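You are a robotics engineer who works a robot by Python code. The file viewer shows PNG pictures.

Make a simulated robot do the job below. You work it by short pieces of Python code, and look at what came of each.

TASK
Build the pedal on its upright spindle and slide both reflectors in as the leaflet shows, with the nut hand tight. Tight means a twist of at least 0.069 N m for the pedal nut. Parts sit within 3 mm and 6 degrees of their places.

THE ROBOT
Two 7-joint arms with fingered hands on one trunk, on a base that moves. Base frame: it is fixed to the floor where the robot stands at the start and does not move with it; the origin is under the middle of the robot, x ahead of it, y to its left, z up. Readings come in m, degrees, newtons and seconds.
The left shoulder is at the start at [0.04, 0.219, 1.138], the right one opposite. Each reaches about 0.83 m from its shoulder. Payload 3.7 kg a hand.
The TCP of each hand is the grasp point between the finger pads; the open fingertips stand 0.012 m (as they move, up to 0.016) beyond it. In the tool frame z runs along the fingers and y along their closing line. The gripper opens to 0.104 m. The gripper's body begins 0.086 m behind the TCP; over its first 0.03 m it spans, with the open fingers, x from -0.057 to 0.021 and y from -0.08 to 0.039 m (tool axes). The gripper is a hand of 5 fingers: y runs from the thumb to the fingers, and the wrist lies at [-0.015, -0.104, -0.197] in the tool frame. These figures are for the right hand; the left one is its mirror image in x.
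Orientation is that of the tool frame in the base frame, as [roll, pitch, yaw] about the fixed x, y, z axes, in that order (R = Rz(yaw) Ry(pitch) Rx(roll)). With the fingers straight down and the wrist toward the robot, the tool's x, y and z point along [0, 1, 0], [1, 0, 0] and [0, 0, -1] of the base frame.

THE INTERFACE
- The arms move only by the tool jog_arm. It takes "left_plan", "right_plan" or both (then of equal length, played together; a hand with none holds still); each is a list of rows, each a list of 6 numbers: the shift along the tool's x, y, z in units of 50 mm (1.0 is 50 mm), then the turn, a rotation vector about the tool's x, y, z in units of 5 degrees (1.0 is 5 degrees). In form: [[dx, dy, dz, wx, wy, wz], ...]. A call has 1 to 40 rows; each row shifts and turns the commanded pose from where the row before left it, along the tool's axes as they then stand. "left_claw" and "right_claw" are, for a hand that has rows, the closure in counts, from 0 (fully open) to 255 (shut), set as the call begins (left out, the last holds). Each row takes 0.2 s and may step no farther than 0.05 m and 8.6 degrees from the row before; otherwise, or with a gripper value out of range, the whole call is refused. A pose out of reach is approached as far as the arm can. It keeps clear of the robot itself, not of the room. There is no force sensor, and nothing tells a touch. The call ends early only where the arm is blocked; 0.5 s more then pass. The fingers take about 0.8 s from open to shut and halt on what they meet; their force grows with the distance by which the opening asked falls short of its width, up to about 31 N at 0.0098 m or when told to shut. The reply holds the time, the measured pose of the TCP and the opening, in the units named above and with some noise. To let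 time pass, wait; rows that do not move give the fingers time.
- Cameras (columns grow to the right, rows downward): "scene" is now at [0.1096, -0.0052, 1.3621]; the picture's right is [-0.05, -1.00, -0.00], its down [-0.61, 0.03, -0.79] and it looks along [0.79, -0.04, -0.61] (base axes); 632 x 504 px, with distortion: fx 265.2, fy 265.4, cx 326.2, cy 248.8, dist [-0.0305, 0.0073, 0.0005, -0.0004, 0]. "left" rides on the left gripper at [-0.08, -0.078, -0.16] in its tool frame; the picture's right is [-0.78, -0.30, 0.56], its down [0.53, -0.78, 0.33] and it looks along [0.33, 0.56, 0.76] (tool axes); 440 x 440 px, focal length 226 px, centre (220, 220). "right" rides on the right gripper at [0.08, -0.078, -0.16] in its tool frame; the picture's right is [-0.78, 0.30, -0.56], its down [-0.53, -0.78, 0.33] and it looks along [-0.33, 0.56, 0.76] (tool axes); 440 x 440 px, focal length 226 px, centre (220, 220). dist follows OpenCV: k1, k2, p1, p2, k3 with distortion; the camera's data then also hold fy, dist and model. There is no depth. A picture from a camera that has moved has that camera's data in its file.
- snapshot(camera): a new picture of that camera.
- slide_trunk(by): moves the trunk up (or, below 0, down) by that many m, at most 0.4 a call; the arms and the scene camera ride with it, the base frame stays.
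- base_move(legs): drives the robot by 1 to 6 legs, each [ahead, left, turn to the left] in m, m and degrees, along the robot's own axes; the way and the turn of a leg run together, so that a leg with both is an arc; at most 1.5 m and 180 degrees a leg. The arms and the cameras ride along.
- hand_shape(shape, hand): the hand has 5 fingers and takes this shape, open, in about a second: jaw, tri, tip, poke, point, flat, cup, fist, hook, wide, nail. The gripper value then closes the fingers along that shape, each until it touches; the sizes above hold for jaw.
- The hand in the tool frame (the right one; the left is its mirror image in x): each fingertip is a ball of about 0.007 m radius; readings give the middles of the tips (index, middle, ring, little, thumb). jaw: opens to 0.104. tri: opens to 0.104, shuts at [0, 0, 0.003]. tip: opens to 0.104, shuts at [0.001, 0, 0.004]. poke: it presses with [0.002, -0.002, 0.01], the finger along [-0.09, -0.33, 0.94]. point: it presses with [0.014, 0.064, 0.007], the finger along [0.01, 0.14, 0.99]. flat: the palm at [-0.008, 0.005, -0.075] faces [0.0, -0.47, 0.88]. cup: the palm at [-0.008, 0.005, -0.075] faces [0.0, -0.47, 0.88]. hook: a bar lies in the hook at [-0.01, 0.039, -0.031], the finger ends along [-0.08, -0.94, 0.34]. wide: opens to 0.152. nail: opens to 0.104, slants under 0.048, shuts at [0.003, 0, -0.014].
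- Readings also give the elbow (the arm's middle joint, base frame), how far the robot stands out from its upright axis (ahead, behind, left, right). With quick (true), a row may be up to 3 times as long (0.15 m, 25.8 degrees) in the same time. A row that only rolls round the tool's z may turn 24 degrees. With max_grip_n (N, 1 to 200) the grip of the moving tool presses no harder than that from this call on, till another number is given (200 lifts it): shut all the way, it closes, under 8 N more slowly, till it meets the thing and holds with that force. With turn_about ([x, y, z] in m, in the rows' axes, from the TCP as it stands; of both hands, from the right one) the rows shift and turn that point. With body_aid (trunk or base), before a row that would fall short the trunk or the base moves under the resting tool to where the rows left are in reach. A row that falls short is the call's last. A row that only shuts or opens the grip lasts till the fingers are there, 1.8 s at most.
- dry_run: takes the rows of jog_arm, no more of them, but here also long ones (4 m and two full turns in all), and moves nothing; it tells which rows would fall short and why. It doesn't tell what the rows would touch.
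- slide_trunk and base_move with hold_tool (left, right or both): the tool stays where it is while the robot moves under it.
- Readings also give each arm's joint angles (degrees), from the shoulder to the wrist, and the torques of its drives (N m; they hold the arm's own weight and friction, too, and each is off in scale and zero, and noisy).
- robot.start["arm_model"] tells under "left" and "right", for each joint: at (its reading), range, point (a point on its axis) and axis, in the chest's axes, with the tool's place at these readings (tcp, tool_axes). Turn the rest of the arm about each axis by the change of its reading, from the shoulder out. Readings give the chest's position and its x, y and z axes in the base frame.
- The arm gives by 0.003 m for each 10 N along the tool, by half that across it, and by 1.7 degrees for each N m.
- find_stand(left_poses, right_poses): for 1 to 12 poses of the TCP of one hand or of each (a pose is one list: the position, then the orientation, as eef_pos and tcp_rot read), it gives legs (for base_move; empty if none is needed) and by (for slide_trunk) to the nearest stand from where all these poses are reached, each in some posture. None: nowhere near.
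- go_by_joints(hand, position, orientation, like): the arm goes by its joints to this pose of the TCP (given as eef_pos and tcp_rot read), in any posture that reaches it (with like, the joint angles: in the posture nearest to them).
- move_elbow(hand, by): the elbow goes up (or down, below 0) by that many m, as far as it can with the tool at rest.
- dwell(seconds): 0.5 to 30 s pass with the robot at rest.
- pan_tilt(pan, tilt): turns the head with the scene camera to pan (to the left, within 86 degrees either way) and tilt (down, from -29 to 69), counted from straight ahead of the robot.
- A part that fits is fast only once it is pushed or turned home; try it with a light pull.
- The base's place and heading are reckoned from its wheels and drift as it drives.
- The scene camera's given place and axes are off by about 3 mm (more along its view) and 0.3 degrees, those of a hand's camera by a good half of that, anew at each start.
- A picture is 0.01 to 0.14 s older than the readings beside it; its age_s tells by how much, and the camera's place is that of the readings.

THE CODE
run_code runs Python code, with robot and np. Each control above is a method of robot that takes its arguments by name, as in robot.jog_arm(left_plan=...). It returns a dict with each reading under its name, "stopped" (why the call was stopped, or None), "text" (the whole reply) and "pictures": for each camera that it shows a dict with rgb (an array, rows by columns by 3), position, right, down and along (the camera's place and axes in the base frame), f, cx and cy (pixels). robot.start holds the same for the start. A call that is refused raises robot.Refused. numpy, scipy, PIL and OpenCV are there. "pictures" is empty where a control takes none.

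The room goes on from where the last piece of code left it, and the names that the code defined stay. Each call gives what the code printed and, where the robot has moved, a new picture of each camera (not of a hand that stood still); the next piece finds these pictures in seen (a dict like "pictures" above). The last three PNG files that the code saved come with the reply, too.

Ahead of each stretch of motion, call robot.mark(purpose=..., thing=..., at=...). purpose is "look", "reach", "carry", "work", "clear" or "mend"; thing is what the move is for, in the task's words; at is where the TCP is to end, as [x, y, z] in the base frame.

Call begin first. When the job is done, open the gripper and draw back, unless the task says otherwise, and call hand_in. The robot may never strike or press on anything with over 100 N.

Request:
begin()

```text
The code runs in /workdir/runs/start0.
clock: 0.0
left_eef_pos: [0.5107, 0.1819, 1.187]
left_tcp_rot: [-179.9, 0.0, 89.9]
left_gripper_width: 0.104
left_shape: jaw
left_fingertips: [[-0.0059, 0.058, 0.0043], [0.0111, 0.0588, 0.0037], [0.0283, 0.0599, 0.0001], [0.0437, 0.0566, -0.0198], [-0.0006, -0.0597, 0.0017]]
left_joint angles: [99.7, 36.5, -54.3, 95.5, 68.9, -109.2, 48.5]
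left_joint torques: [15.0, -0.41, 5.79, -1.42, -0.41, 0.64, 0.06]
left_elbow: [0.2986, 0.3944, 1.1936]
right_eef_pos: [0.4922, -0.3258, 1.211]
right_tcp_rot: [-179.9, 0.0, 90.0]
right_gripper_width: 0.1037
right_shape: jaw
right_fingertips: [[0.0062, 0.0583, 0.0031], [-0.0109, 0.059, 0.004], [-0.0276, 0.0578, 0.0004], [-0.0434, 0.0566, -0.0198], [-0.0002, -0.0589, 0.0022]]
right_joint angles: [98.2, 51.5, -45.6, 91.3, -108.2, 110.5, -150.4]
right_joint torques: [14.05, -1.08, 4.39, 2.22, -0.46, -0.82, -0.01]
right_elbow: [0.2445, -0.4604, 1.1809]
trunk travel left (down, up): [-0.375, 0.096]
robot x, y, heading: [-0.0027, -0.0015, -0.1]
stands out: [0.587, 0.359, 0.473, 0.536]
chest position: [0.0029, -0.0001, 1.1379]
chest axes: [[1.0, 0.0, -0.0023], [0.0, 1.0, 0.0006], [0.0023, -0.0006, 1.0]]
head pan, tilt: [-2.9, 37.5]
at 0 s; pictures: scene, right, left
```

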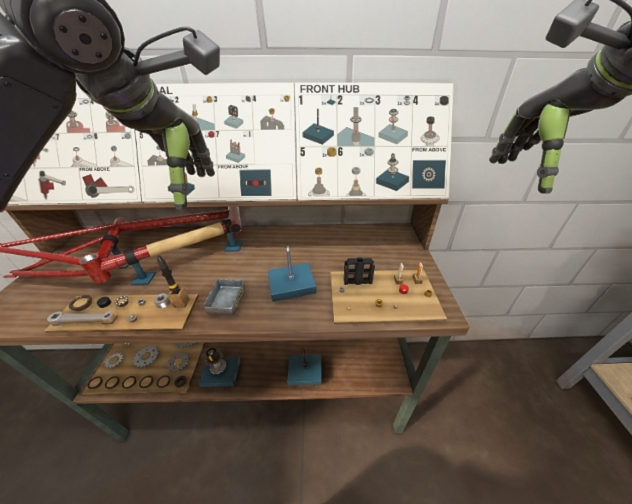

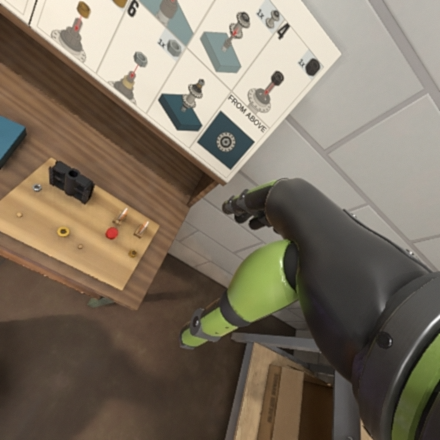

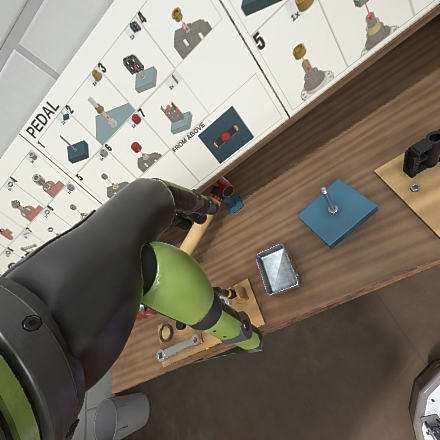

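```python
import numpy as np, cv2, os
from PIL import Image
print(os.getcwd())
print(robot.start.keys())
P=robot.start['pictures']
for k,v in P.items():
    print(k,{a:(b if a!='rgb' else b.shape) for a,b in v.items()})
def crop(p,box,s,name):
    im=Image.fromarray(p['rgb'] if isinstance(p,dict) else p).crop(box)
    im=im.resize((int(im.width*s),int(im.height*s)),Image.LANCZOS); im.save(name)
crop(P['left'],(10,0,290,200),5,'a.png')
crop(P['scene'],(250,230,460,340),7,'b.png')
crop(P['right'],(0,140,170,300),7,'c.png')
print(robot.start['arm_model'])
```

```text
/workdir/runs/start0
dict_keys(['stopped', 'text', 'clock', 'left_eef_pos', 'left_tcp_rot', 'left_gripper_width', 'left_shape', 'left_fingertips', 'left_joint angles', 'left_joint torques', 'left_elbow', 'right_eef_pos', 'right_tcp_rot', 'right_gripper_width', 'right_shape', 'right_fingertips', 'right_joint angles', 'right_joint torques', 'right_elbow', 'trunk travel left (down, up)', 'robot x, y, heading', 'stands out', 'chest position', 'chest axes', 'head pan, tilt', 'pictures', 'arm_model'])
scene {'position': array([ 0.1096, -0.0052,  1.3621]), 'right': array([-5.080e-02, -9.987e-01, -5.000e-04]), 'down': array([-0.6104,  0.0314, -0.7915]), 'along': array([ 0.7905, -0.04  , -0.6112]), 'f': 265.2, 'cx': 326.2, 'cy': 248.8, 'fy': 265.4, 'dist': array([-0.0305,  0.0073,  0.0005, -0.0004,  0.    ]), 'model': 'radial', 'age_s': 0.023, 'rgb': (504, 632, 3)}
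right {'position': array([ 0.4153, -0.2446,  1.3702]), 'right': array([ 0.2955, -0.7765,  0.5566]), 'down': array([-0.777 , -0.5343, -0.333 ]), 'along': array([ 0.5559, -0.334 , -0.7612]), 'f': 225.8, 'cx': 220.0, 'cy': 220.0, 'age_s': 0.048, 'rgb': (440, 440, 3)}
left {'position': array([0.4313, 0.1006, 1.3461]), 'right': array([-0.2957, -0.7759, -0.5573]), 'down': array([-0.7779,  0.5343, -0.331 ]), 'along': array([ 0.5545,  0.3357, -0.7614]), 'f': 225.8, 'cx': 220.0, 'cy': 220.0, 'age_s': 0.04, 'rgb': (440, 440, 3)}
{'left': {'at': [99.69, 36.5, -54.35, 95.53, 68.93, -109.24, 48.55], 'range': [[-66.0, 170.0], [-23.0, 147.0], [-147.0, 147.0], [2.0, 144.0], [-164.0, 164.0], [-115.0, 115.0], [-172.0, 172.0]], 'point': [[0.0374, 0.1513, 0.0006], [0.0374, 0.2198, 0.0005], [0.1128, 0.2764, 0.0136], [0.2962, 0.3954, 0.0571], [0.3407, 0.3398, 0.1211], [0.4002, 0.199, 0.2487], [0.4335, 0.199, 0.2049]], 'axis': [[0.0, -1.0, 0.0006], [-0.1705, 0.0006, 0.9854], [-0.7921, -0.5949, -0.1367], [0.4802, -0.4689, -0.7413], [-0.2988, 0.7071, -0.6409], [-0.5969, -0.6625, -0.4526], [-0.6045, 0.0005, 0.7966]], 'slides': [False, False, False, False, False, False, False], 'tcp': [0.5053, 0.1839, 0.0518], 'tool_axes': [[-0.0002, 1.0, -0.0008], [1.0, 0.0002, 0.0034], [0.0034, -0.0008, -1.0]]}, 'right': {'at': [98.22, 51.52, -45.62, 91.31, -108.21, 110.47, -150.44], 'range': [[-66.0, 170.0], [-23.0, 147.0], [-147.0, 147.0], [2.0, 144.0], [-164.0, 164.0], [-115.0, 115.0], [-172.0, 172.0]], 'point': [[0.0374, -0.15, 0.0008], [0.0374, -0.2185, 0.0008], [0.096, -0.293, 0.0094], [0.2418, -0.4579, 0.0451], [0.2953, -0.43, 0.1194], [0.3825, -0.3378, 0.2729], [0.4157, -0.3379, 0.2291]], 'axis': [[0.0, -1.0, 0.0006], [0.1452, -0.0006, -0.9894], [0.6156, -0.7828, 0.0908], [-0.6455, -0.4349, 0.6279], [0.4378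, 0.4629, 0.7707], [-0.3928, 0.8696, -0.2991], [0.6046, -0.0009, -0.7966]], 'slides': [False, False, False, False, False, False, False], 'tcp': [0.4876, -0.323, 0.076], 'tool_axes': [[0.0002, 1.0, -0.001], [1.0, -0.0002, 0.0034], [0.0034, -0.001, -1.0]]}}
at 0 s; pictures: a.png, b.png, c.png
```

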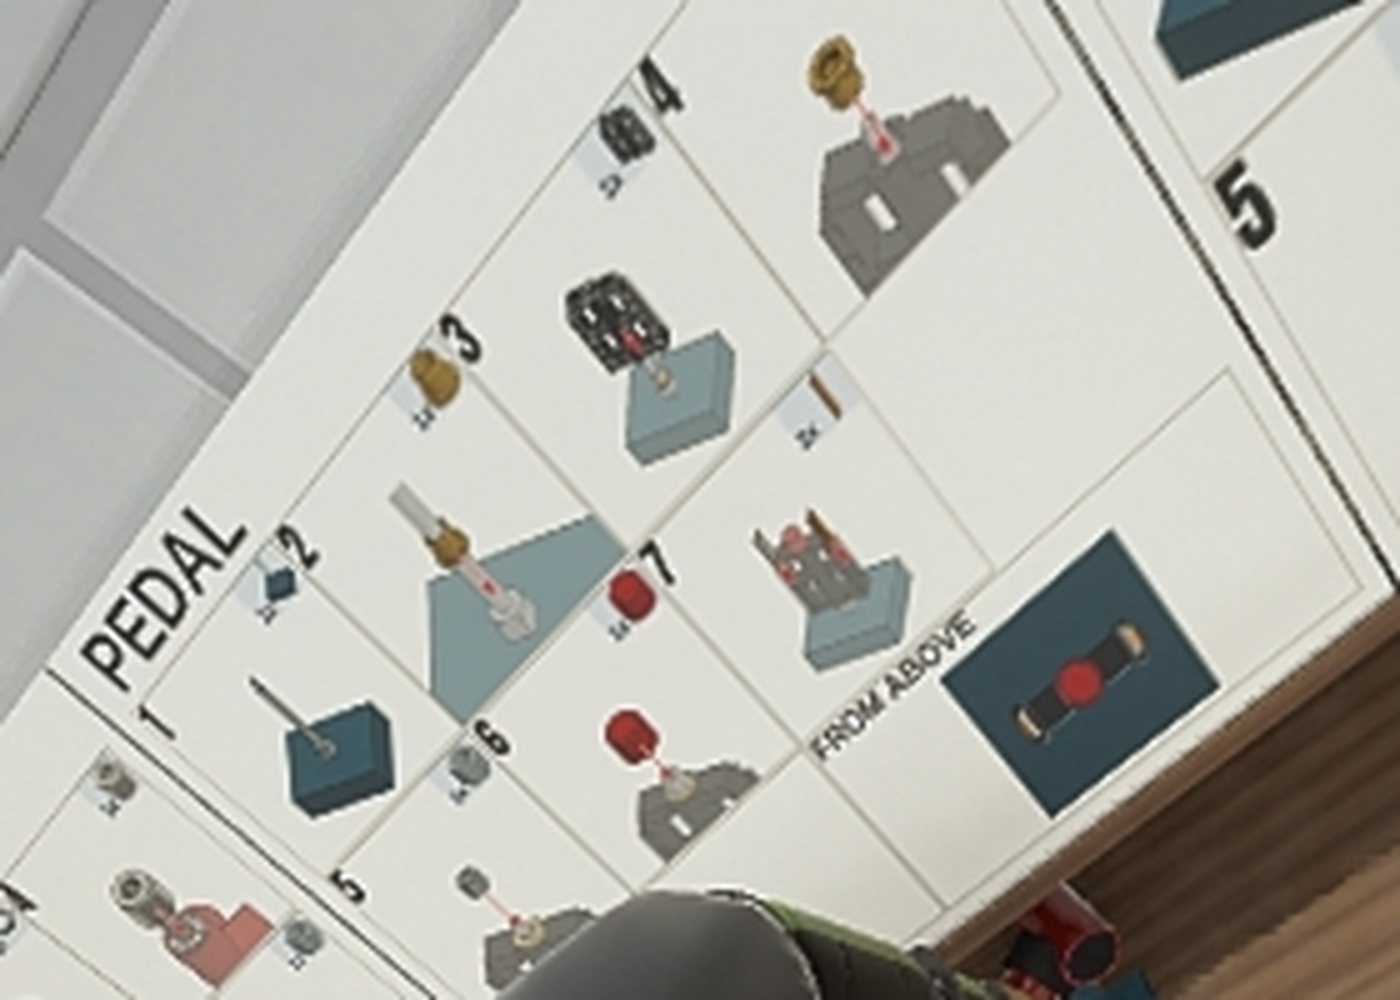

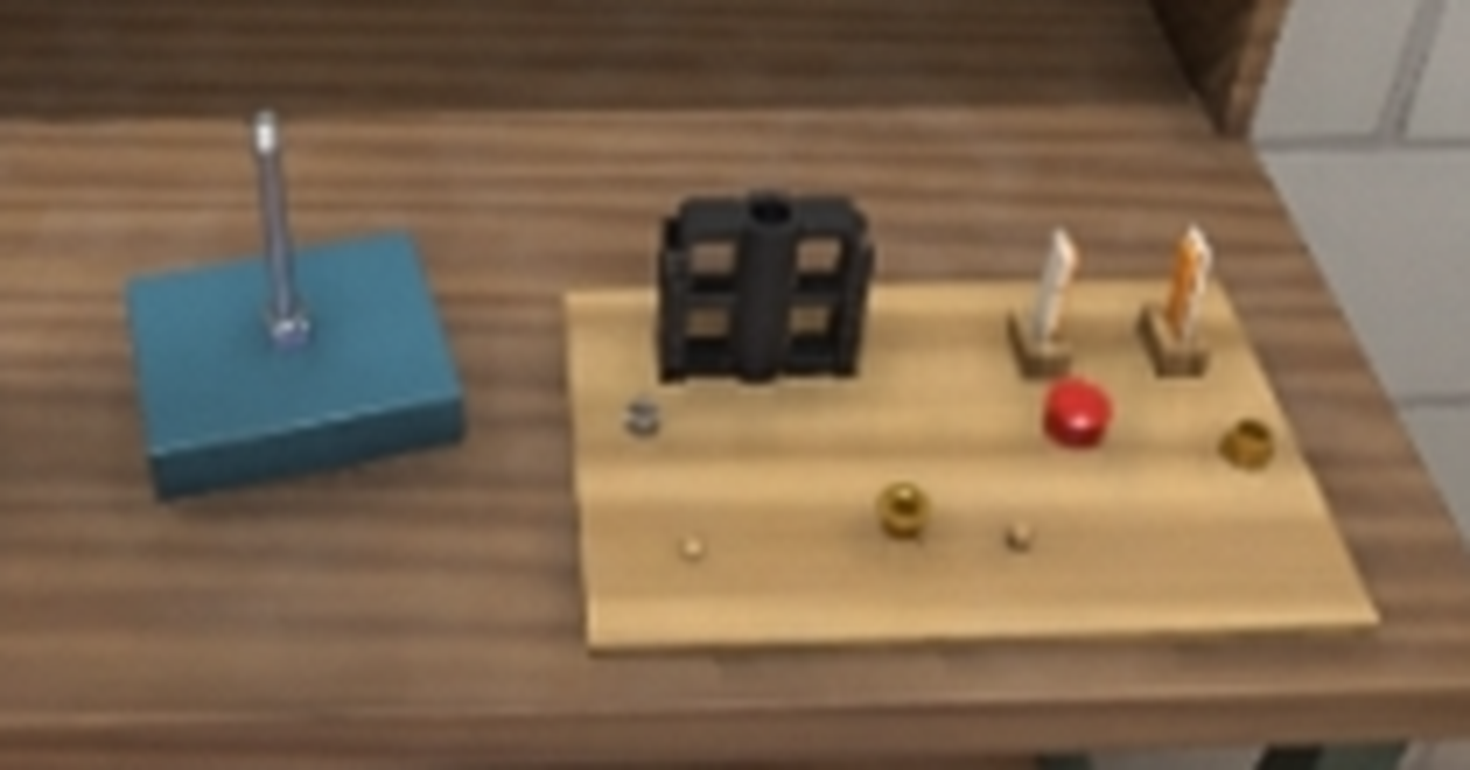

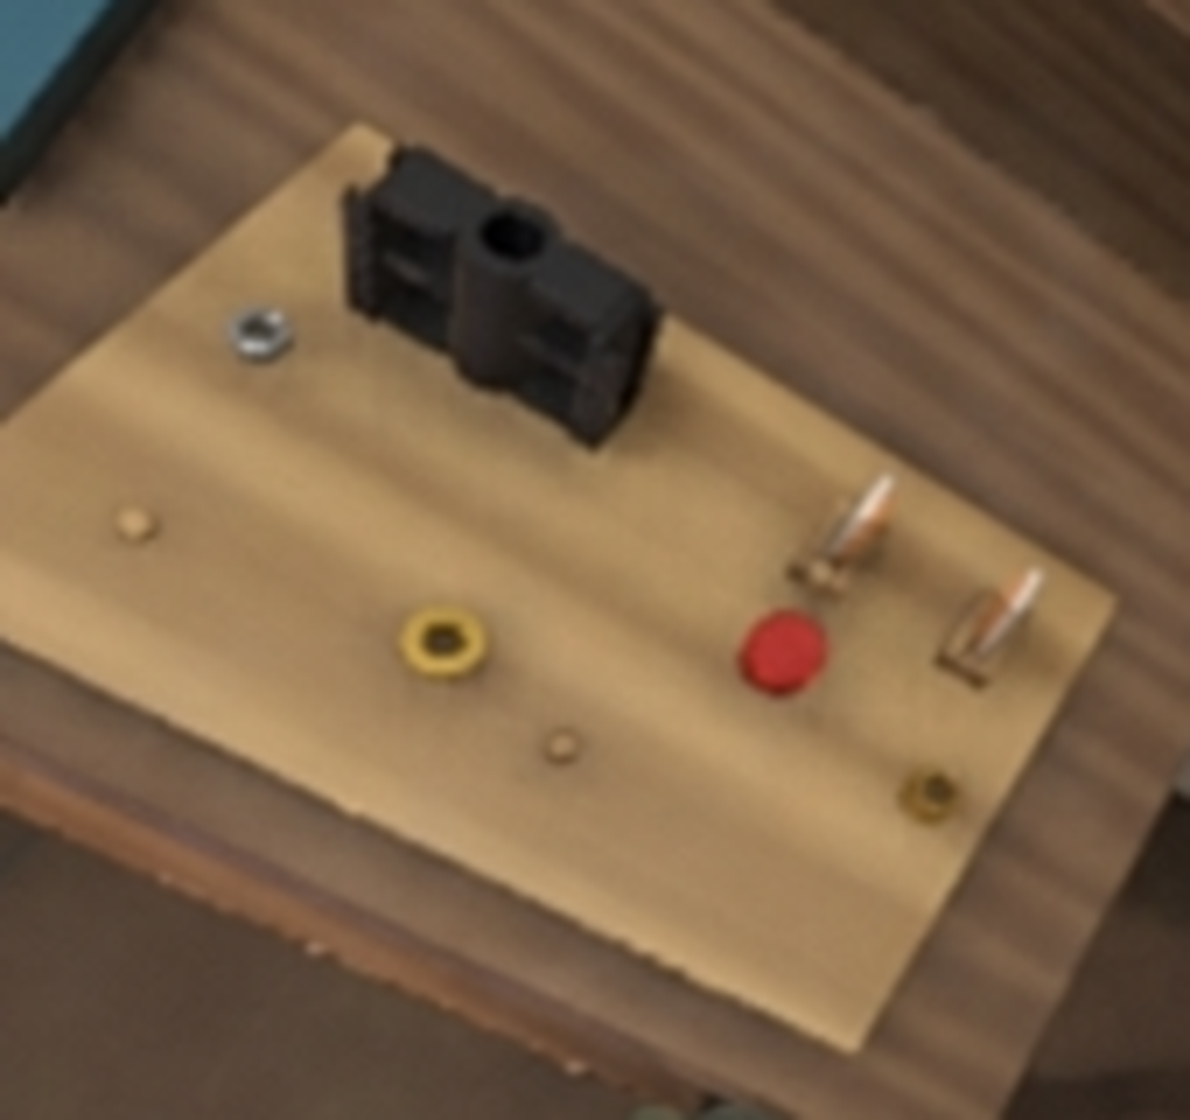

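```python
from scipy.spatial.transform import Rotation as Rot
def ray(p,uv):
    u,v=uv
    fy=p.get('fy',p['f'])
    if 'dist' in p:
        K=np.array([[p['f'],0,p['cx']],[0,fy,p['cy']],[0,0,1]])
        x,y=cv2.undistortPoints(np.array([[[u,v]]],float),K,np.array(p['dist'],float))[0,0]
    else:
        x,y=(u-p['cx'])/p['f'],(v-p['cy'])/fy
    d=x*np.array(p['right'])+y*np.array(p['down'])+np.array(p['along'])
    return np.array(p['position']),d/np.linalg.norm(d)
def proj(p,X):
    X=np.atleast_2d(X)-p['position']
    z=X@p['along']; x=X@p['right']/z; y=X@p['down']/z
    if 'dist' in p:
        k1,k2,p1,p2,k3=p['dist']; r2=x*x+y*y; g=1+k1*r2+k2*r2*r2+k3*r2**3
        x,y=x*g+2*p1*x*y+p2*(r2+2*x*x), y*g+p1*(r2+2*y*y)+2*p2*x*y
    return np.squeeze(np.stack([p['f']*x+p['cx'],p.get('fy',p['f'])*y+p['cy']],-1))
def tri(*obs):
    A=np.zeros((3,3));b=np.zeros(3);rs=[]
    for p,uv in obs:
        o,d=ray(p,uv);M=np.eye(3)-np.outer(d,d);A+=M;b+=M@o;rs.append((o,M))
    X=np.linalg.solve(A,b)
    return X,[round(float(np.linalg.norm(M@(X-o)))*1000,1) for o,M in rs]
def onz(p,uv,z):
    o,d=ray(p,uv);return o+d*(z-o[2])/d[2]
def avg(cam,n=8):
    ps=[robot.snapshot(camera=cam)['pictures'][cam] for i in range(n)]
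    p=dict(ps[-1]); p['f32']=np.mean([q['rgb'].astype(np.float32) for q in ps],0)
    p['rgb']=np.clip(p['f32']+.5,0,255).astype(np.uint8)
    for k in ['position','right','down','along']: p[k]=np.mean([q[k] for q in ps],0)
    return p
np.set_printoptions(precision=4,suppress=True)
S0=avg('scene');R0=avg('right');L0=avg('left')
def c2p(box,s,xy): return (box[0]+(xy[0]+.5)/s-.5, box[1]+(xy[1]+.5)/s-.5)
bs=(250,230);br=(0,140)
pts={'nut':((642,411),(260,330)),'bushA':((903,502),(443,640)),'bushB':((1250,432),(937,789)),'cap':((1079,402),(787,650)),'body':((770,210),(513,235)),
'peg1':((692,546),(134,522)),'peg2':((1018,535),(562,745)),'bFR':((1379,620),(857,1050)),'bBR':((1216,280),(1117,598)),'bBL':((565,293),(360,121))}
for k,(a,b) in pts.items(): print(k,*tri((S0,c2p(bs,7,a)),(R0,c2p(br,7,b))))
crop(L0,(280,130,440,270),8,'a.png')
crop(S0,(130,70,310,210),7,'b.png')
print(robot.snapshot(camera='scene')['text'])
```

```text
nut [ 0.6135 -0.072   0.8347] [0.1, 0.1]
bushA [ 0.5575 -0.1625  0.8404] [0.1, 0.1]
bushB [ 0.5877 -0.3037  0.8375] [0.5, 0.5]
cap [ 0.6032 -0.2407  0.8413] [0.2, 0.2]
body [ 0.6446 -0.121   0.9089] [0.1, 0.1]
peg1 [ 0.5503 -0.084   0.8299] [0.4, 0.4]
peg2 [ 0.5485 -0.2042  0.8303] [0.4, 0.4]
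bFR [ 0.5077 -0.325   0.8247] [0.8, 0.8]
bBR [ 0.6862 -0.3263  0.8265] [1.2, 1.2]
bBL [ 0.6913 -0.0465  0.8273] [0.4, 0.4]
taken
at 0 s; pictures: a.png, b.png
```

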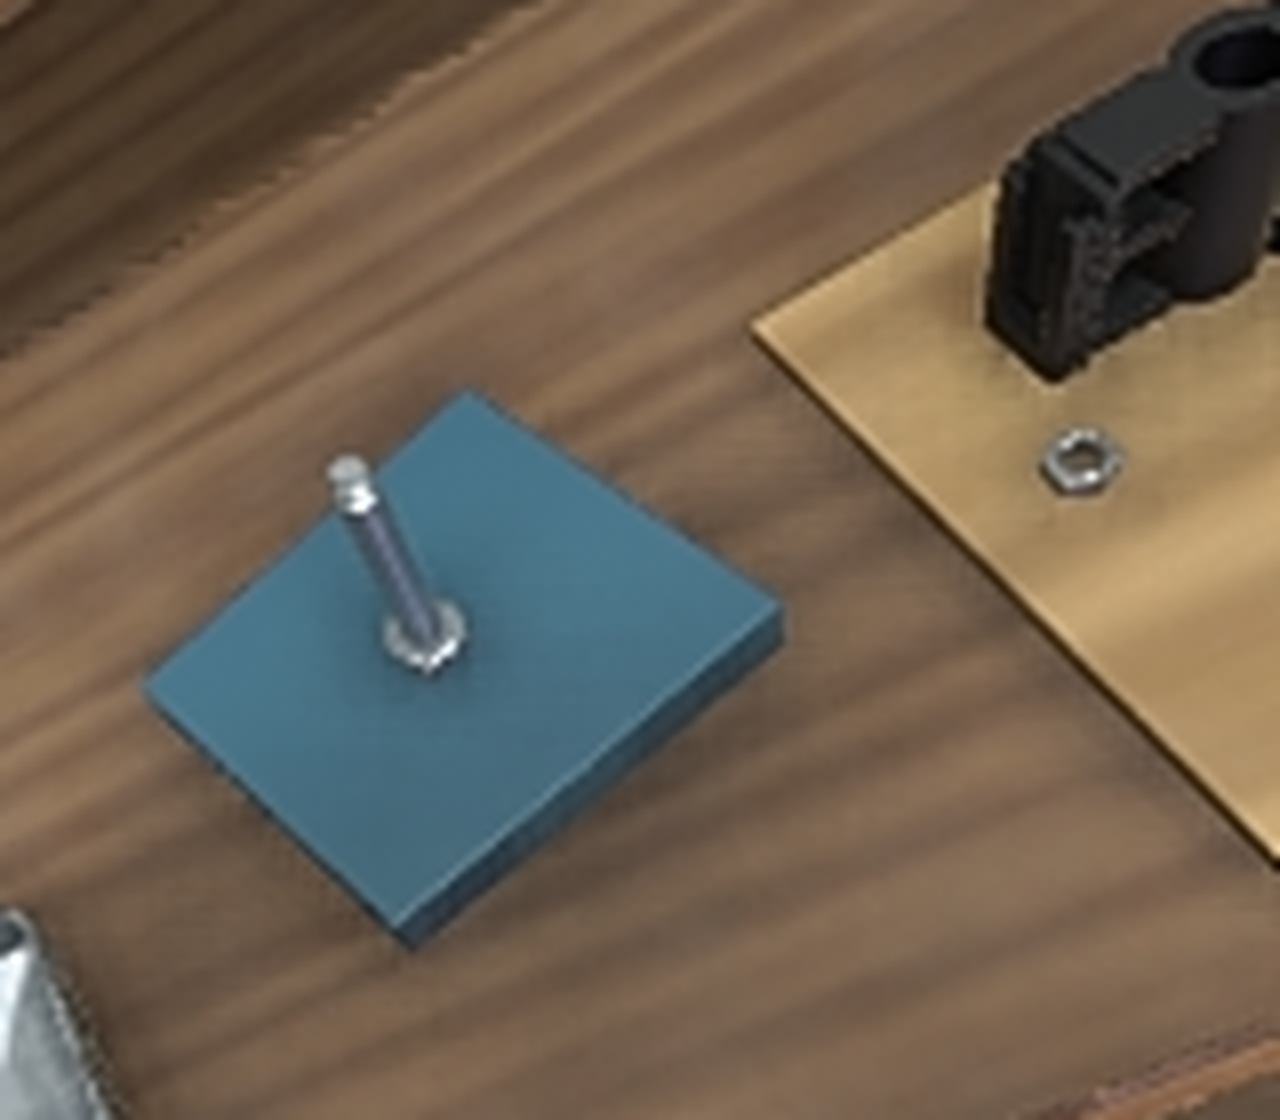

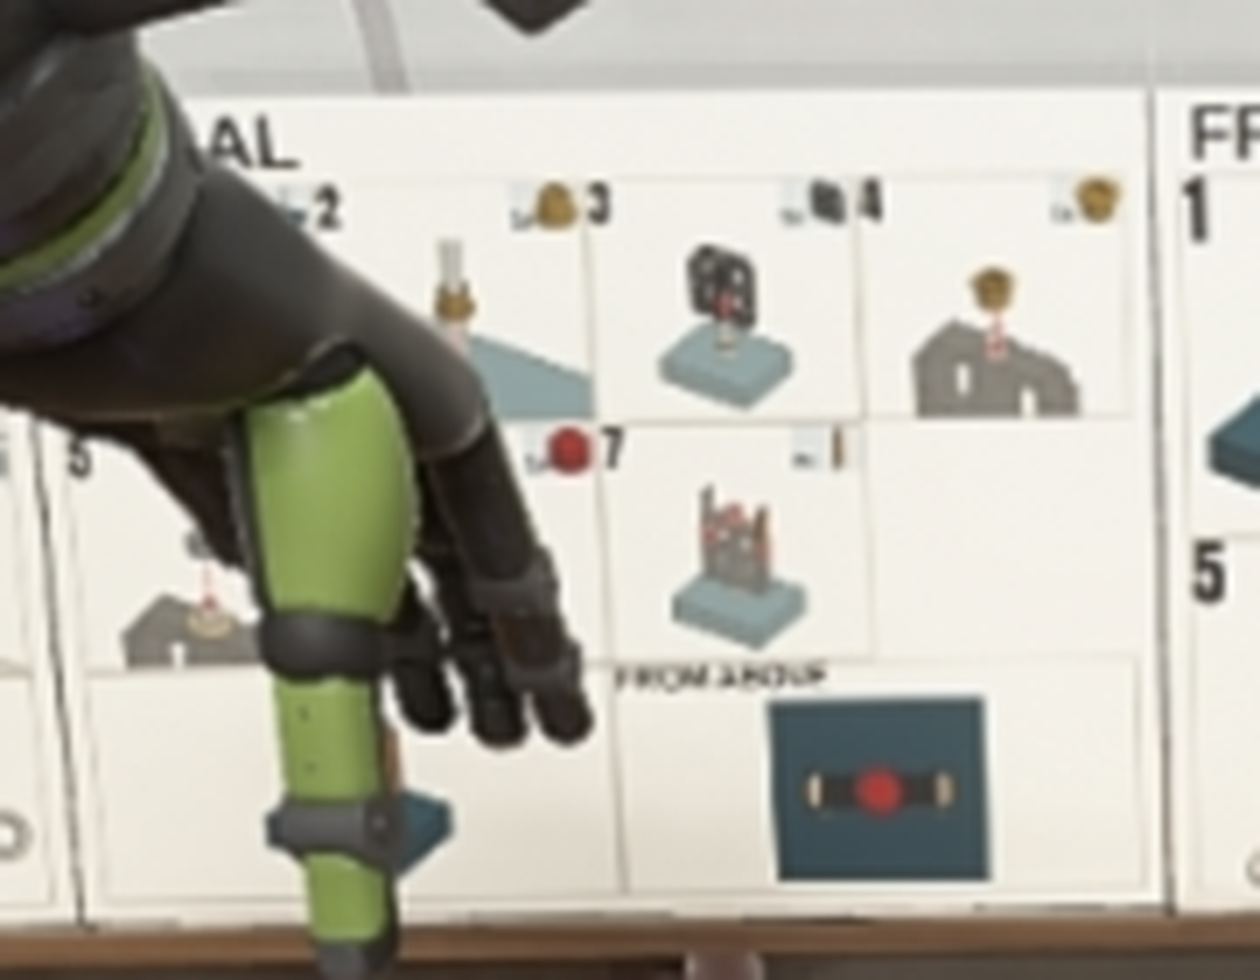

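```python
bl=(280,130)
pts={'top':((265,118),(347,468)),'c1':((128,282),(143,686)),'c2':((411,232),(468,389)),'c3':((461,396),(783,604)),'c4':((151,455),(394,928)),'c4b':((158,498),(412,950)),'c3b':((464,438),(785,640)),'nut':((642,411),(1080,457)),'body':((770,210),(1238,58)),'bBL':((565,293),(752,326))}
for k,(a,b) in pts.items(): print(k,*tri((S0,c2p(bs,7,a)),(L0,c2p(bl,8,b))))
# leaflet
ba=(10,0);bb=(130,70)
lp={'fa1':((942,683),(768,702)),'fa2':((1113,530),(984,696)),'fa3':((1219,687),(990,880)),'fa4':((1054,818),(778,881)),'n3':((462,338),(600,203)),'n4':((660,88),(871,199)),'n7':((657,568),(612,448))}
LP={}
for k,(a,b) in lp.items():
    LP[k],e=tri((L0,c2p(ba,5,a)),(S0,c2p(bb,7,b)));print(k,LP[k],e)
def rect(p,o,ex,ey,w,h,res,name=None):
    xs,ys=np.meshgrid(np.arange(int(w/res))*res,np.arange(int(h/res))*res)
    X=o+xs[...,None]*ex+ys[...,None]*ey
    uv=proj(p,X.reshape(-1,3)).reshape(xs.shape+(2,)).astype(np.float32)
    im=cv2.remap(p['rgb'],uv[...,0],uv[...,1],cv2.INTER_LANCZOS4)
    if name: Image.fromarray(im).save(name)
    return im
A=np.array(list(LP.values()));c=A.mean(0);n=np.linalg.svd(A-c)[2][2];n*=-np.sign(n[0]);print(c,n)
ex=np.cross([0,0,1],n);ex/=np.linalg.norm(ex);ey=np.cross(ex,n); 
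print(ex,ey)
if ey[2]>0: ey=-ey
rect(L0,c-ex*.32-ey*.2,ex,ey,.5,.36,.00033,'a.png');
```

```text
top [0.6404 0.0642 0.9633] [0.6, 0.6]
c1 [0.6736 0.1311 0.8576] [0.3, 0.3]
c2 [0.6998 0.0173 0.8566] [0.1, 0.1]
c3 [ 0.6042 -0.0027  0.8571] [1.1, 1.1]
c4 [0.5795 0.1113 0.8571] [0.5, 0.5]
c4b [0.5791 0.1113 0.8344] [0.7, 0.7]
c3b [ 0.6043 -0.0029  0.8337] [0.7, 0.7]
nut [ 0.6052 -0.0716  0.8442] [1.0, 1.0]
body [ 0.6382 -0.1199  0.9144] [0.3, 0.3]
bBL [ 0.6814 -0.0466  0.8364] [0.6, 0.6]
fa1 [0.7938 0.1887 1.1034] [0.5, 0.5]
fa2 [0.7967 0.1089 1.1023] [0.9, 0.9]
fa3 [0.7689 0.1107 1.0403] [0.3, 0.3]
fa4 [0.7637 0.1894 1.0449] [0.1, 0.1]
n3 [0.8572 0.2306 1.2614] [0.8, 0.8]
n4 [0.8912 0.1423 1.2555] [1.4, 1.4]
n7 [0.8346 0.2388 1.185 ] [1.1, 1.1]
[0.8152 0.1727 1.1418] [-0.8711 -0.1409  0.4704]
[ 0.1597 -0.9872  0.    ] [-0.4644 -0.0751 -0.8824]
at 0 s; pictures: a.png
```

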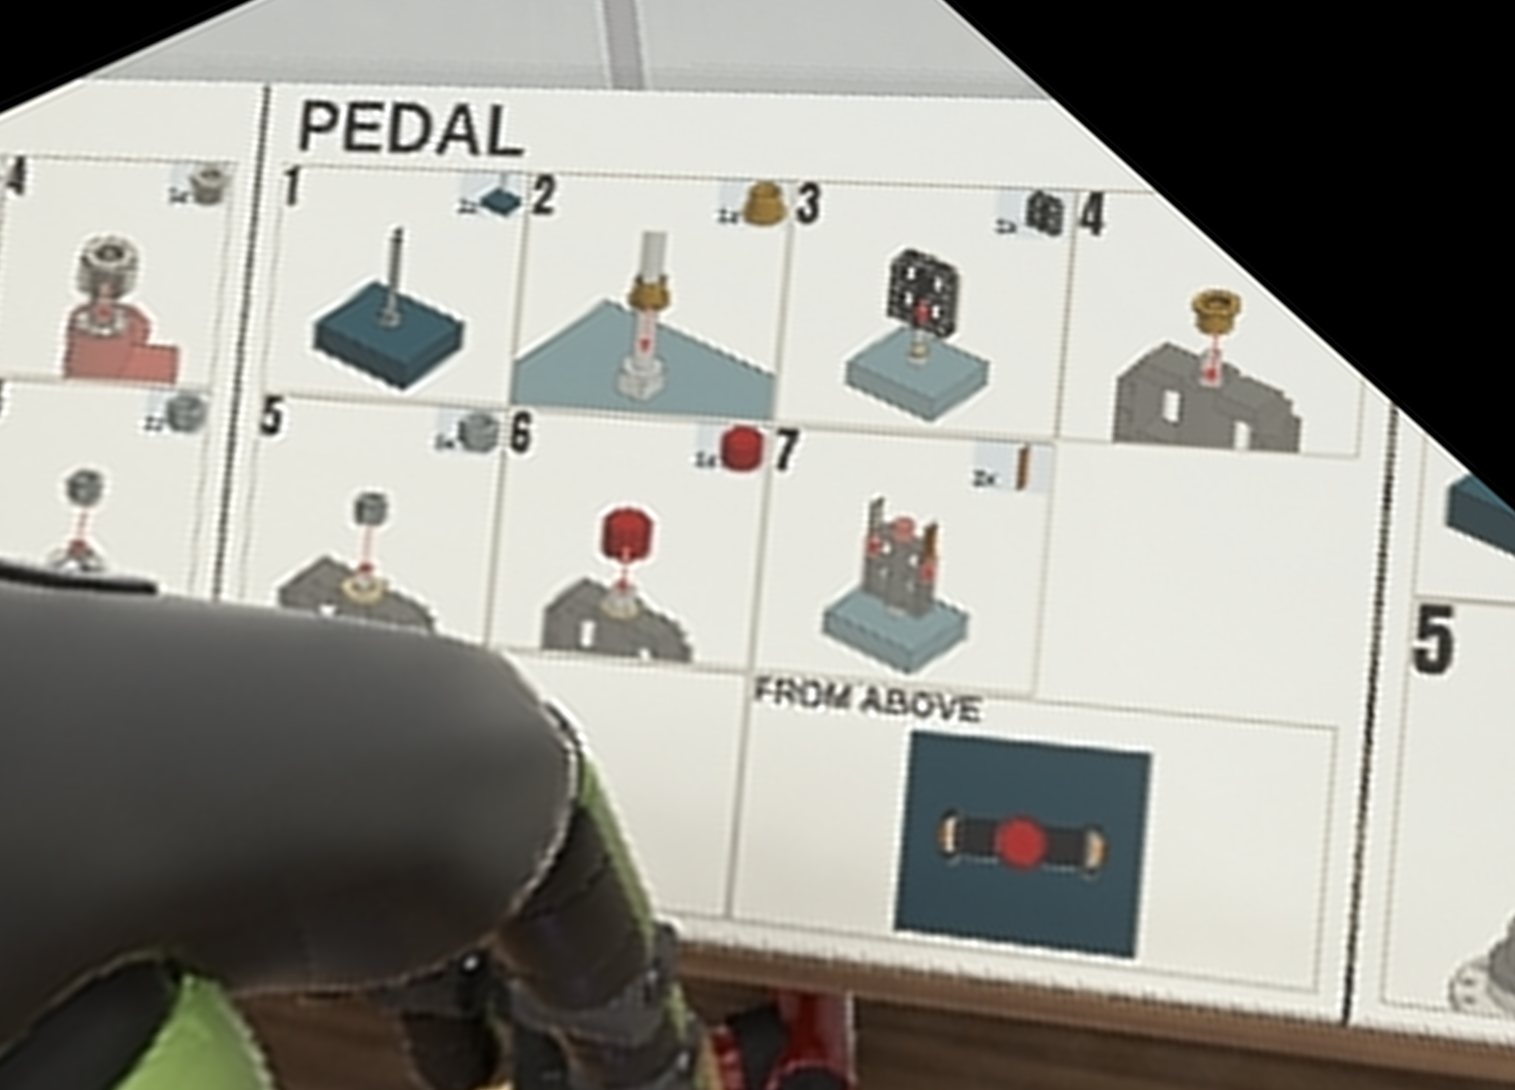

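```python
import time
r=robot.snapshot(camera='right');print(r.keys())
t=time.time()
ps=[robot.snapshot(camera='right')['pictures']['right'] for i in range(6)]
print(time.time()-t)
for p in ps: print(p['position'],p['along'],p['right'],p['age_s'])
print([np.abs(ps[i]['rgb'].astype(float)-ps[0]['rgb']).mean() for i in range(6)])
print([m for m in dir(robot) if not m.startswith('_')])
import inspect
for m in ['jog_arm','dry_run','mark','hand_shape','go_by_joints','find_stand']:
    try: print(m,inspect.signature(getattr(robot,m)),getattr(robot,m).__doc__)
    except Exception as e: print(m,e)
rect(L0,c-ex*.06-ey*.05,ex,ey,.2,.2,.00017,'a.png');
crop(R0,(90,195,165,270),16,'b.png')
crop(S0,(335,250,440,315),14,'c.png')
```

```text
dict_keys(['stopped', 'text', 'taken', 'pictures'])
3.034134864807129
[ 0.4153 -0.2446  1.3702] [ 0.5559 -0.334  -0.7612] [ 0.2955 -0.7765  0.5566] 0.048
[ 0.4153 -0.2446  1.3702] [ 0.5559 -0.334  -0.7612] [ 0.2955 -0.7765  0.5566] 0.048
[ 0.4153 -0.2446  1.3702] [ 0.5559 -0.334  -0.7612] [ 0.2955 -0.7765  0.5566] 0.048
[ 0.4153 -0.2446  1.3702] [ 0.5559 -0.334  -0.7612] [ 0.2955 -0.7765  0.5566] 0.048
[ 0.4153 -0.2446  1.3702] [ 0.5559 -0.334  -0.7612] [ 0.2955 -0.7765  0.5566] 0.048
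[ 0.4153 -0.2446  1.3702] [ 0.5559 -0.334  -0.7612] [ 0.2955 -0.7765  0.5566] 0.048
[np.float64(0.0), np.float64(4.120406336088155), np.float64(3.069598829201102), np.float64(13.574418044077134), np.float64(1.6569128787878789), np.float64(1.2535554407713498)]
['Refused', 'start']
jog_arm (**given) None
dry_run (**given) None
mark (**given) None
hand_shape (**given) None
go_by_joints (**given) None
find_stand (**given) None
at 0 s; pictures: a.png, b.png, c.png
```

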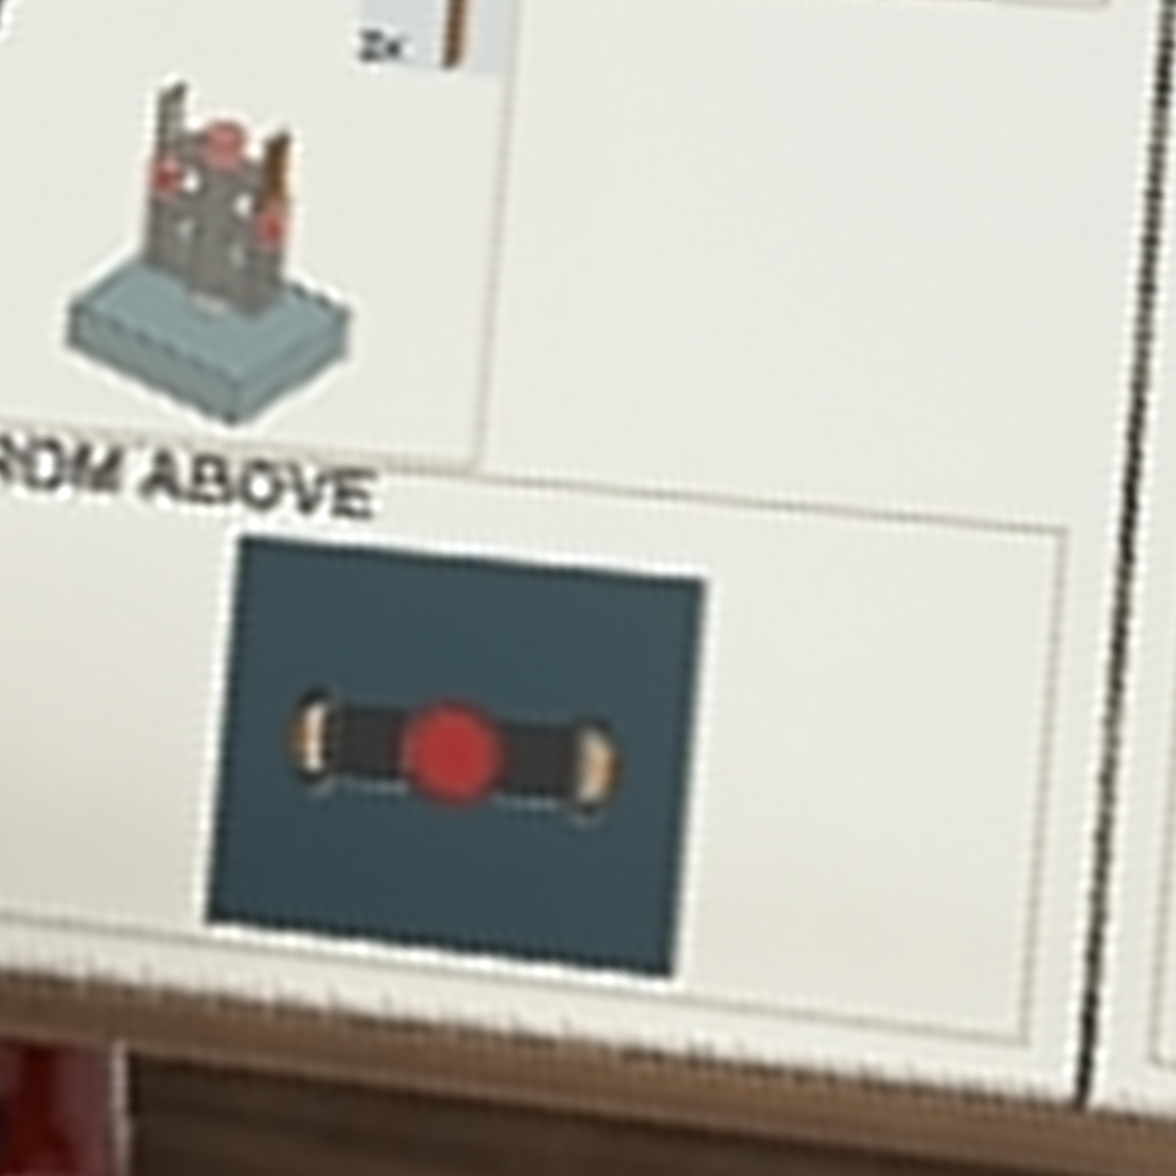

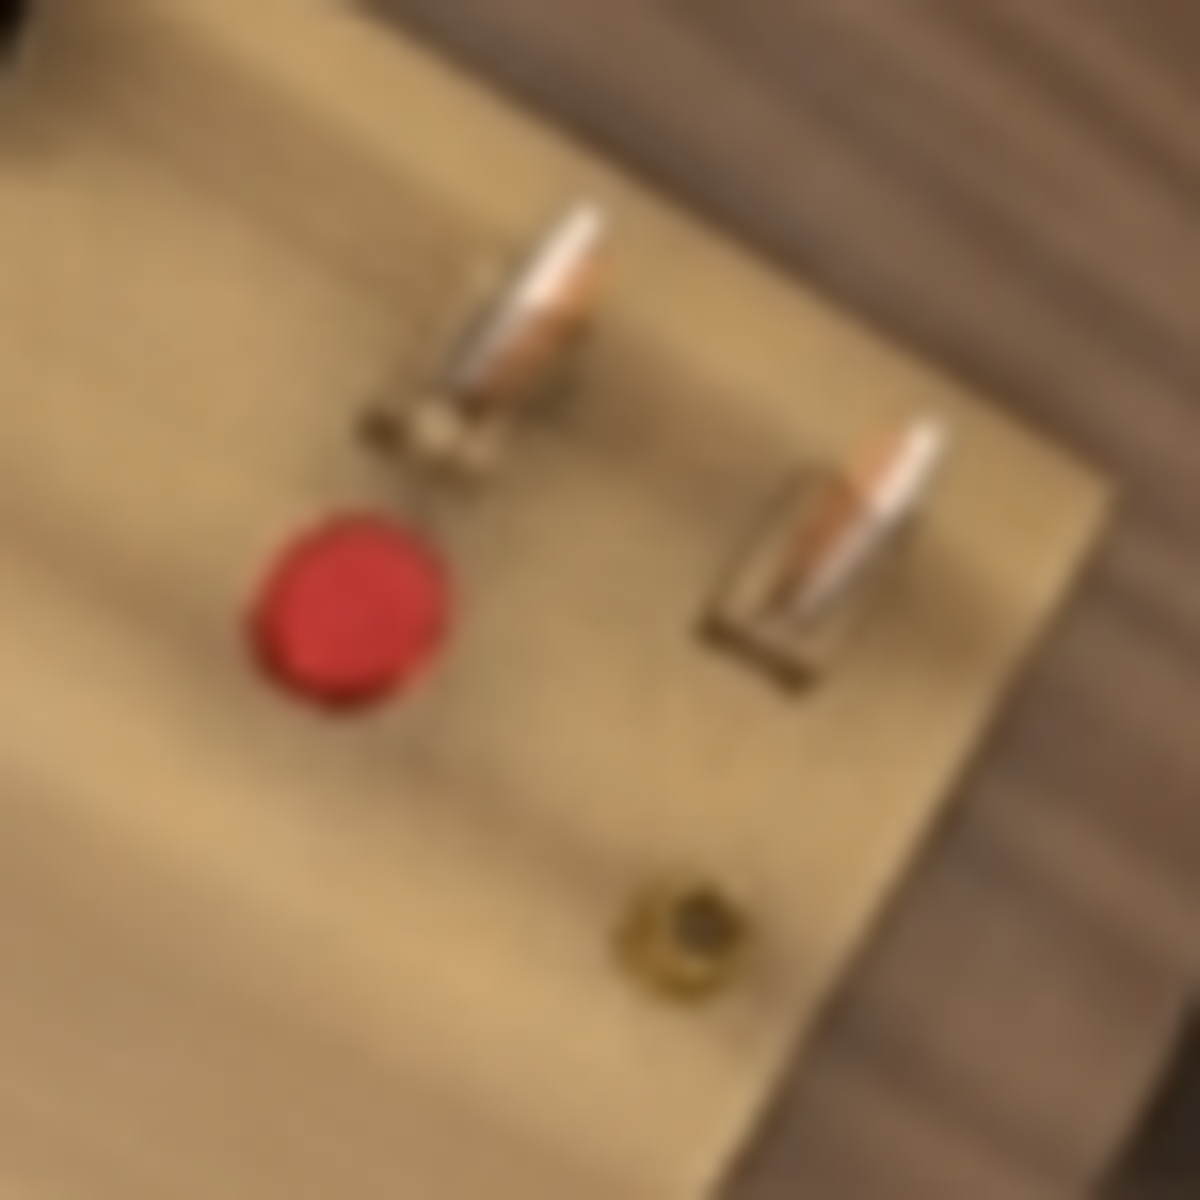

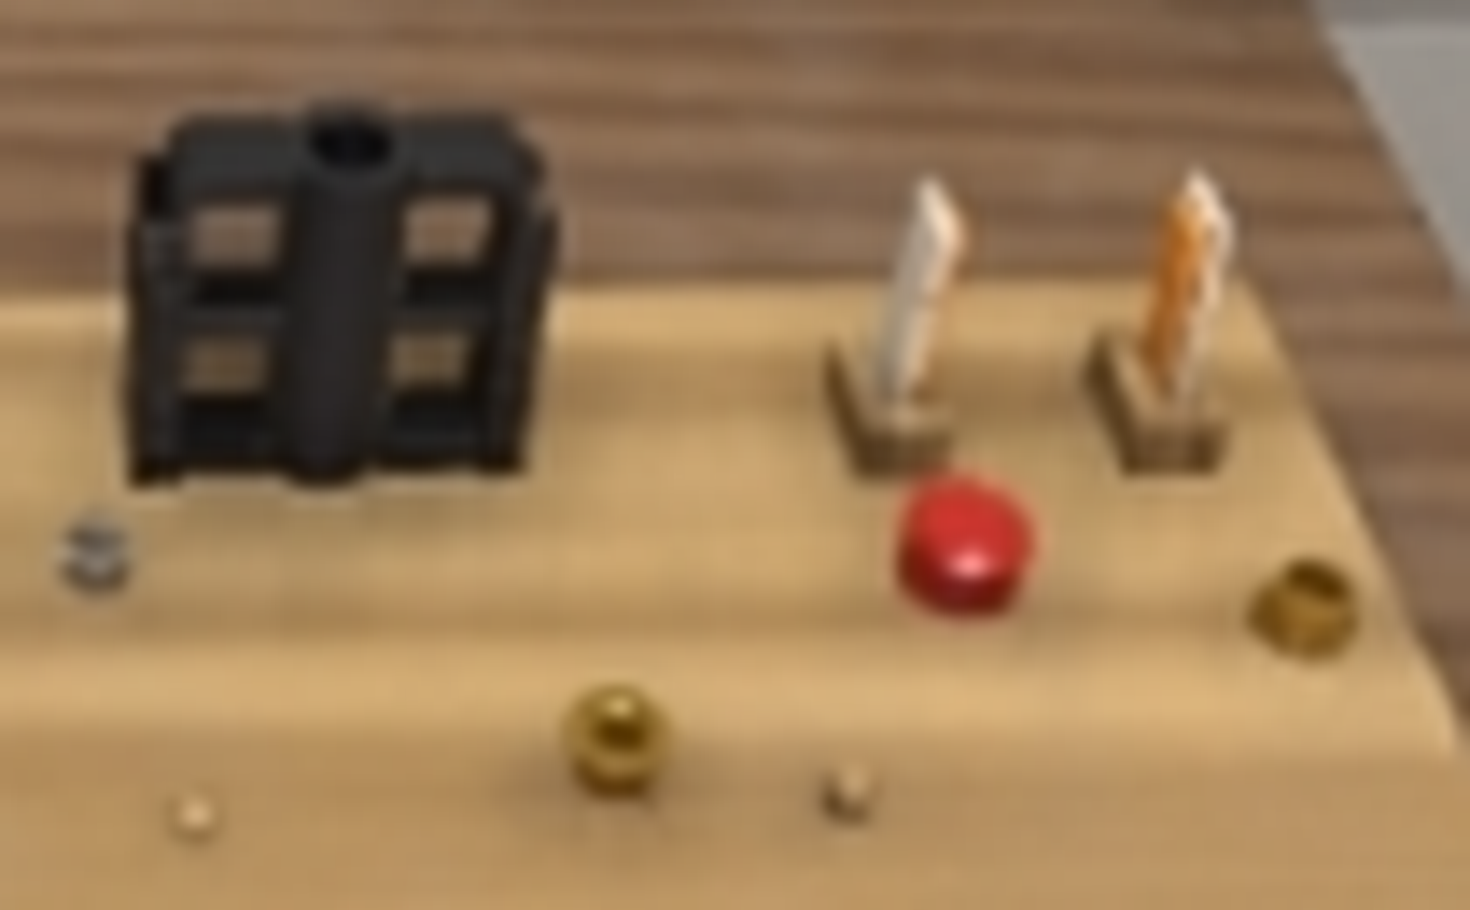

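```python
RB=np.array([[0,1,0],[1,0,0],[0,0,-1]],float)
def Rz(a): return Rot.from_euler('z',a,degrees=True).as_matrix()
def RD(psi): return Rz(psi)@RB
def Rof(e): return Rot.from_euler('xyz',e,degrees=True).as_matrix()
def eul(R): return Rot.from_matrix(R).as_euler('xyz',degrees=True)
last=robot.start
CMD={h:(np.array(last[h+'_eef_pos']),Rof(last[h+'_tcp_rot'])) for h in ['left','right']}
def rows_from(start,poses):
    p,R=start;out=[]
    for q,Q in poses:
        out.append([float(x) for x in np.r_[R.T@(q-p)/.05,np.degrees(Rot.from_matrix(R.T@Q).as_rotvec())/5]]);p,R=q,Q
    return out
def lerp(a,b,t):
    return (a[0]+(b[0]-a[0])*t, a[1]@Rot.from_rotvec(Rot.from_matrix(a[1].T@b[1]).as_rotvec()*t).as_matrix())
def seg(a,b,step=.04,ang=7.,n=None,ease=False):
    b=(np.array(b[0],float),b[1])
    d=np.linalg.norm(b[0]-a[0]);w=np.degrees(Rot.from_matrix(a[1].T@b[1]).magnitude())
    if n is None: n=max(1,int(np.ceil(max(d/step,w/ang)*(1.5 if ease else 1)-1e-9)))
    ts=np.arange(1,n+1)/n
    if ease: ts=ts*ts*(3-2*ts)
    return [lerp(a,b,t) for t in ts]
def dry(h,poses,start=None):
    r=robot.dry_run(**{h+'_plan':rows_from(start or CMD[h],poses)});return r['text']
print(dry('right',[(np.array([.588,-.304,.95]),RD(0)),(np.array([.588,-.304,.84]),RD(0)),(np.array([.588,-.304,1.0]),RD(0)),(np.array([.64,.064,1.0]),RD(45)),(np.array([.64,.064,.9]),RD(45))]))
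for sg in (1,-1):
    ps=[(np.array([.64,.064,1.05]),RD(30)),(np.array([.64,.064,.96]),RD(30))]+[(np.array([.64,.064,.96]),RD(30+sg*a)) for a in range(10,190,10)]
    print(sg,dry('right',ps))
for k,(a,b) in {'r1top':((935,215),(565,255)),'r2top':((1205,205),(908,465))}.items():
    print(k,*tri((S0,c2p((335,250),14,a)),(R0,c2p((90,195),16,b))))
```

```text
right hand would fall short: row 4, 5 (row 4: joint 7 at its end (1 is at the shoulder); short by 0.032 m and 4.0 degrees; another posture of the arm reaches the last pose; with body_aid the robot looks for a place from which the rows are in reach)
right fingertips at the last pose, as now bent (base frame): [[0.677, 0.111, 0.898], [0.69, 0.1, 0.897], [0.702, 0.088, 0.901], [0.711, 0.076, 0.92], [0.598, 0.024, 0.898]]
1 right hand would fall short: row 4, 5, 6, 7, 8, 9, 10, 11, 12, 13, 14, 15, 16, 17, 18, 19, 20 (row 4: joint 7 at its end (1 is at the shoulder); short by 0.001 m and 9.0 degrees; no clear posture reaches the last pose from here; it does with the base 0.3 m ahead and 0.0 to the left; with body_aid the robot looks for a place from which the rows are in reach)
right fingertips at the last pose, as now bent (base frame): [[0.593, 0.032, 0.957], [0.583, 0.046, 0.956], [0.575, 0.061, 0.96], [0.569, 0.075, 0.979], [0.691, 0.095, 0.959]]
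-1 right hand would fall short: row 10, 11, 12, 13, 14, 15, 16, 17, 18, 19, 20 (row 10: joint 2 at its end (1 is at the shoulder); short by 0.003 m and 12.0 degrees; no clear posture reaches the last pose from here; it does with the base 0.3 m ahead and 0.0 to the left; with body_aid the robot looks for a place from which the rows are in reach)
right fingertips at the last pose, as now bent (base frame): [[0.593, 0.032, 0.957], [0.583, 0.046, 0.956], [0.575, 0.061, 0.96], [0.569, 0.075, 0.979], [0.691, 0.095, 0.959]]
r1top [ 0.6439 -0.2373  0.8858] [0.6, 0.6]
r2top [ 0.6427 -0.2904  0.887 ] [0.6, 0.6]
at 0 s; pictures: scene
```

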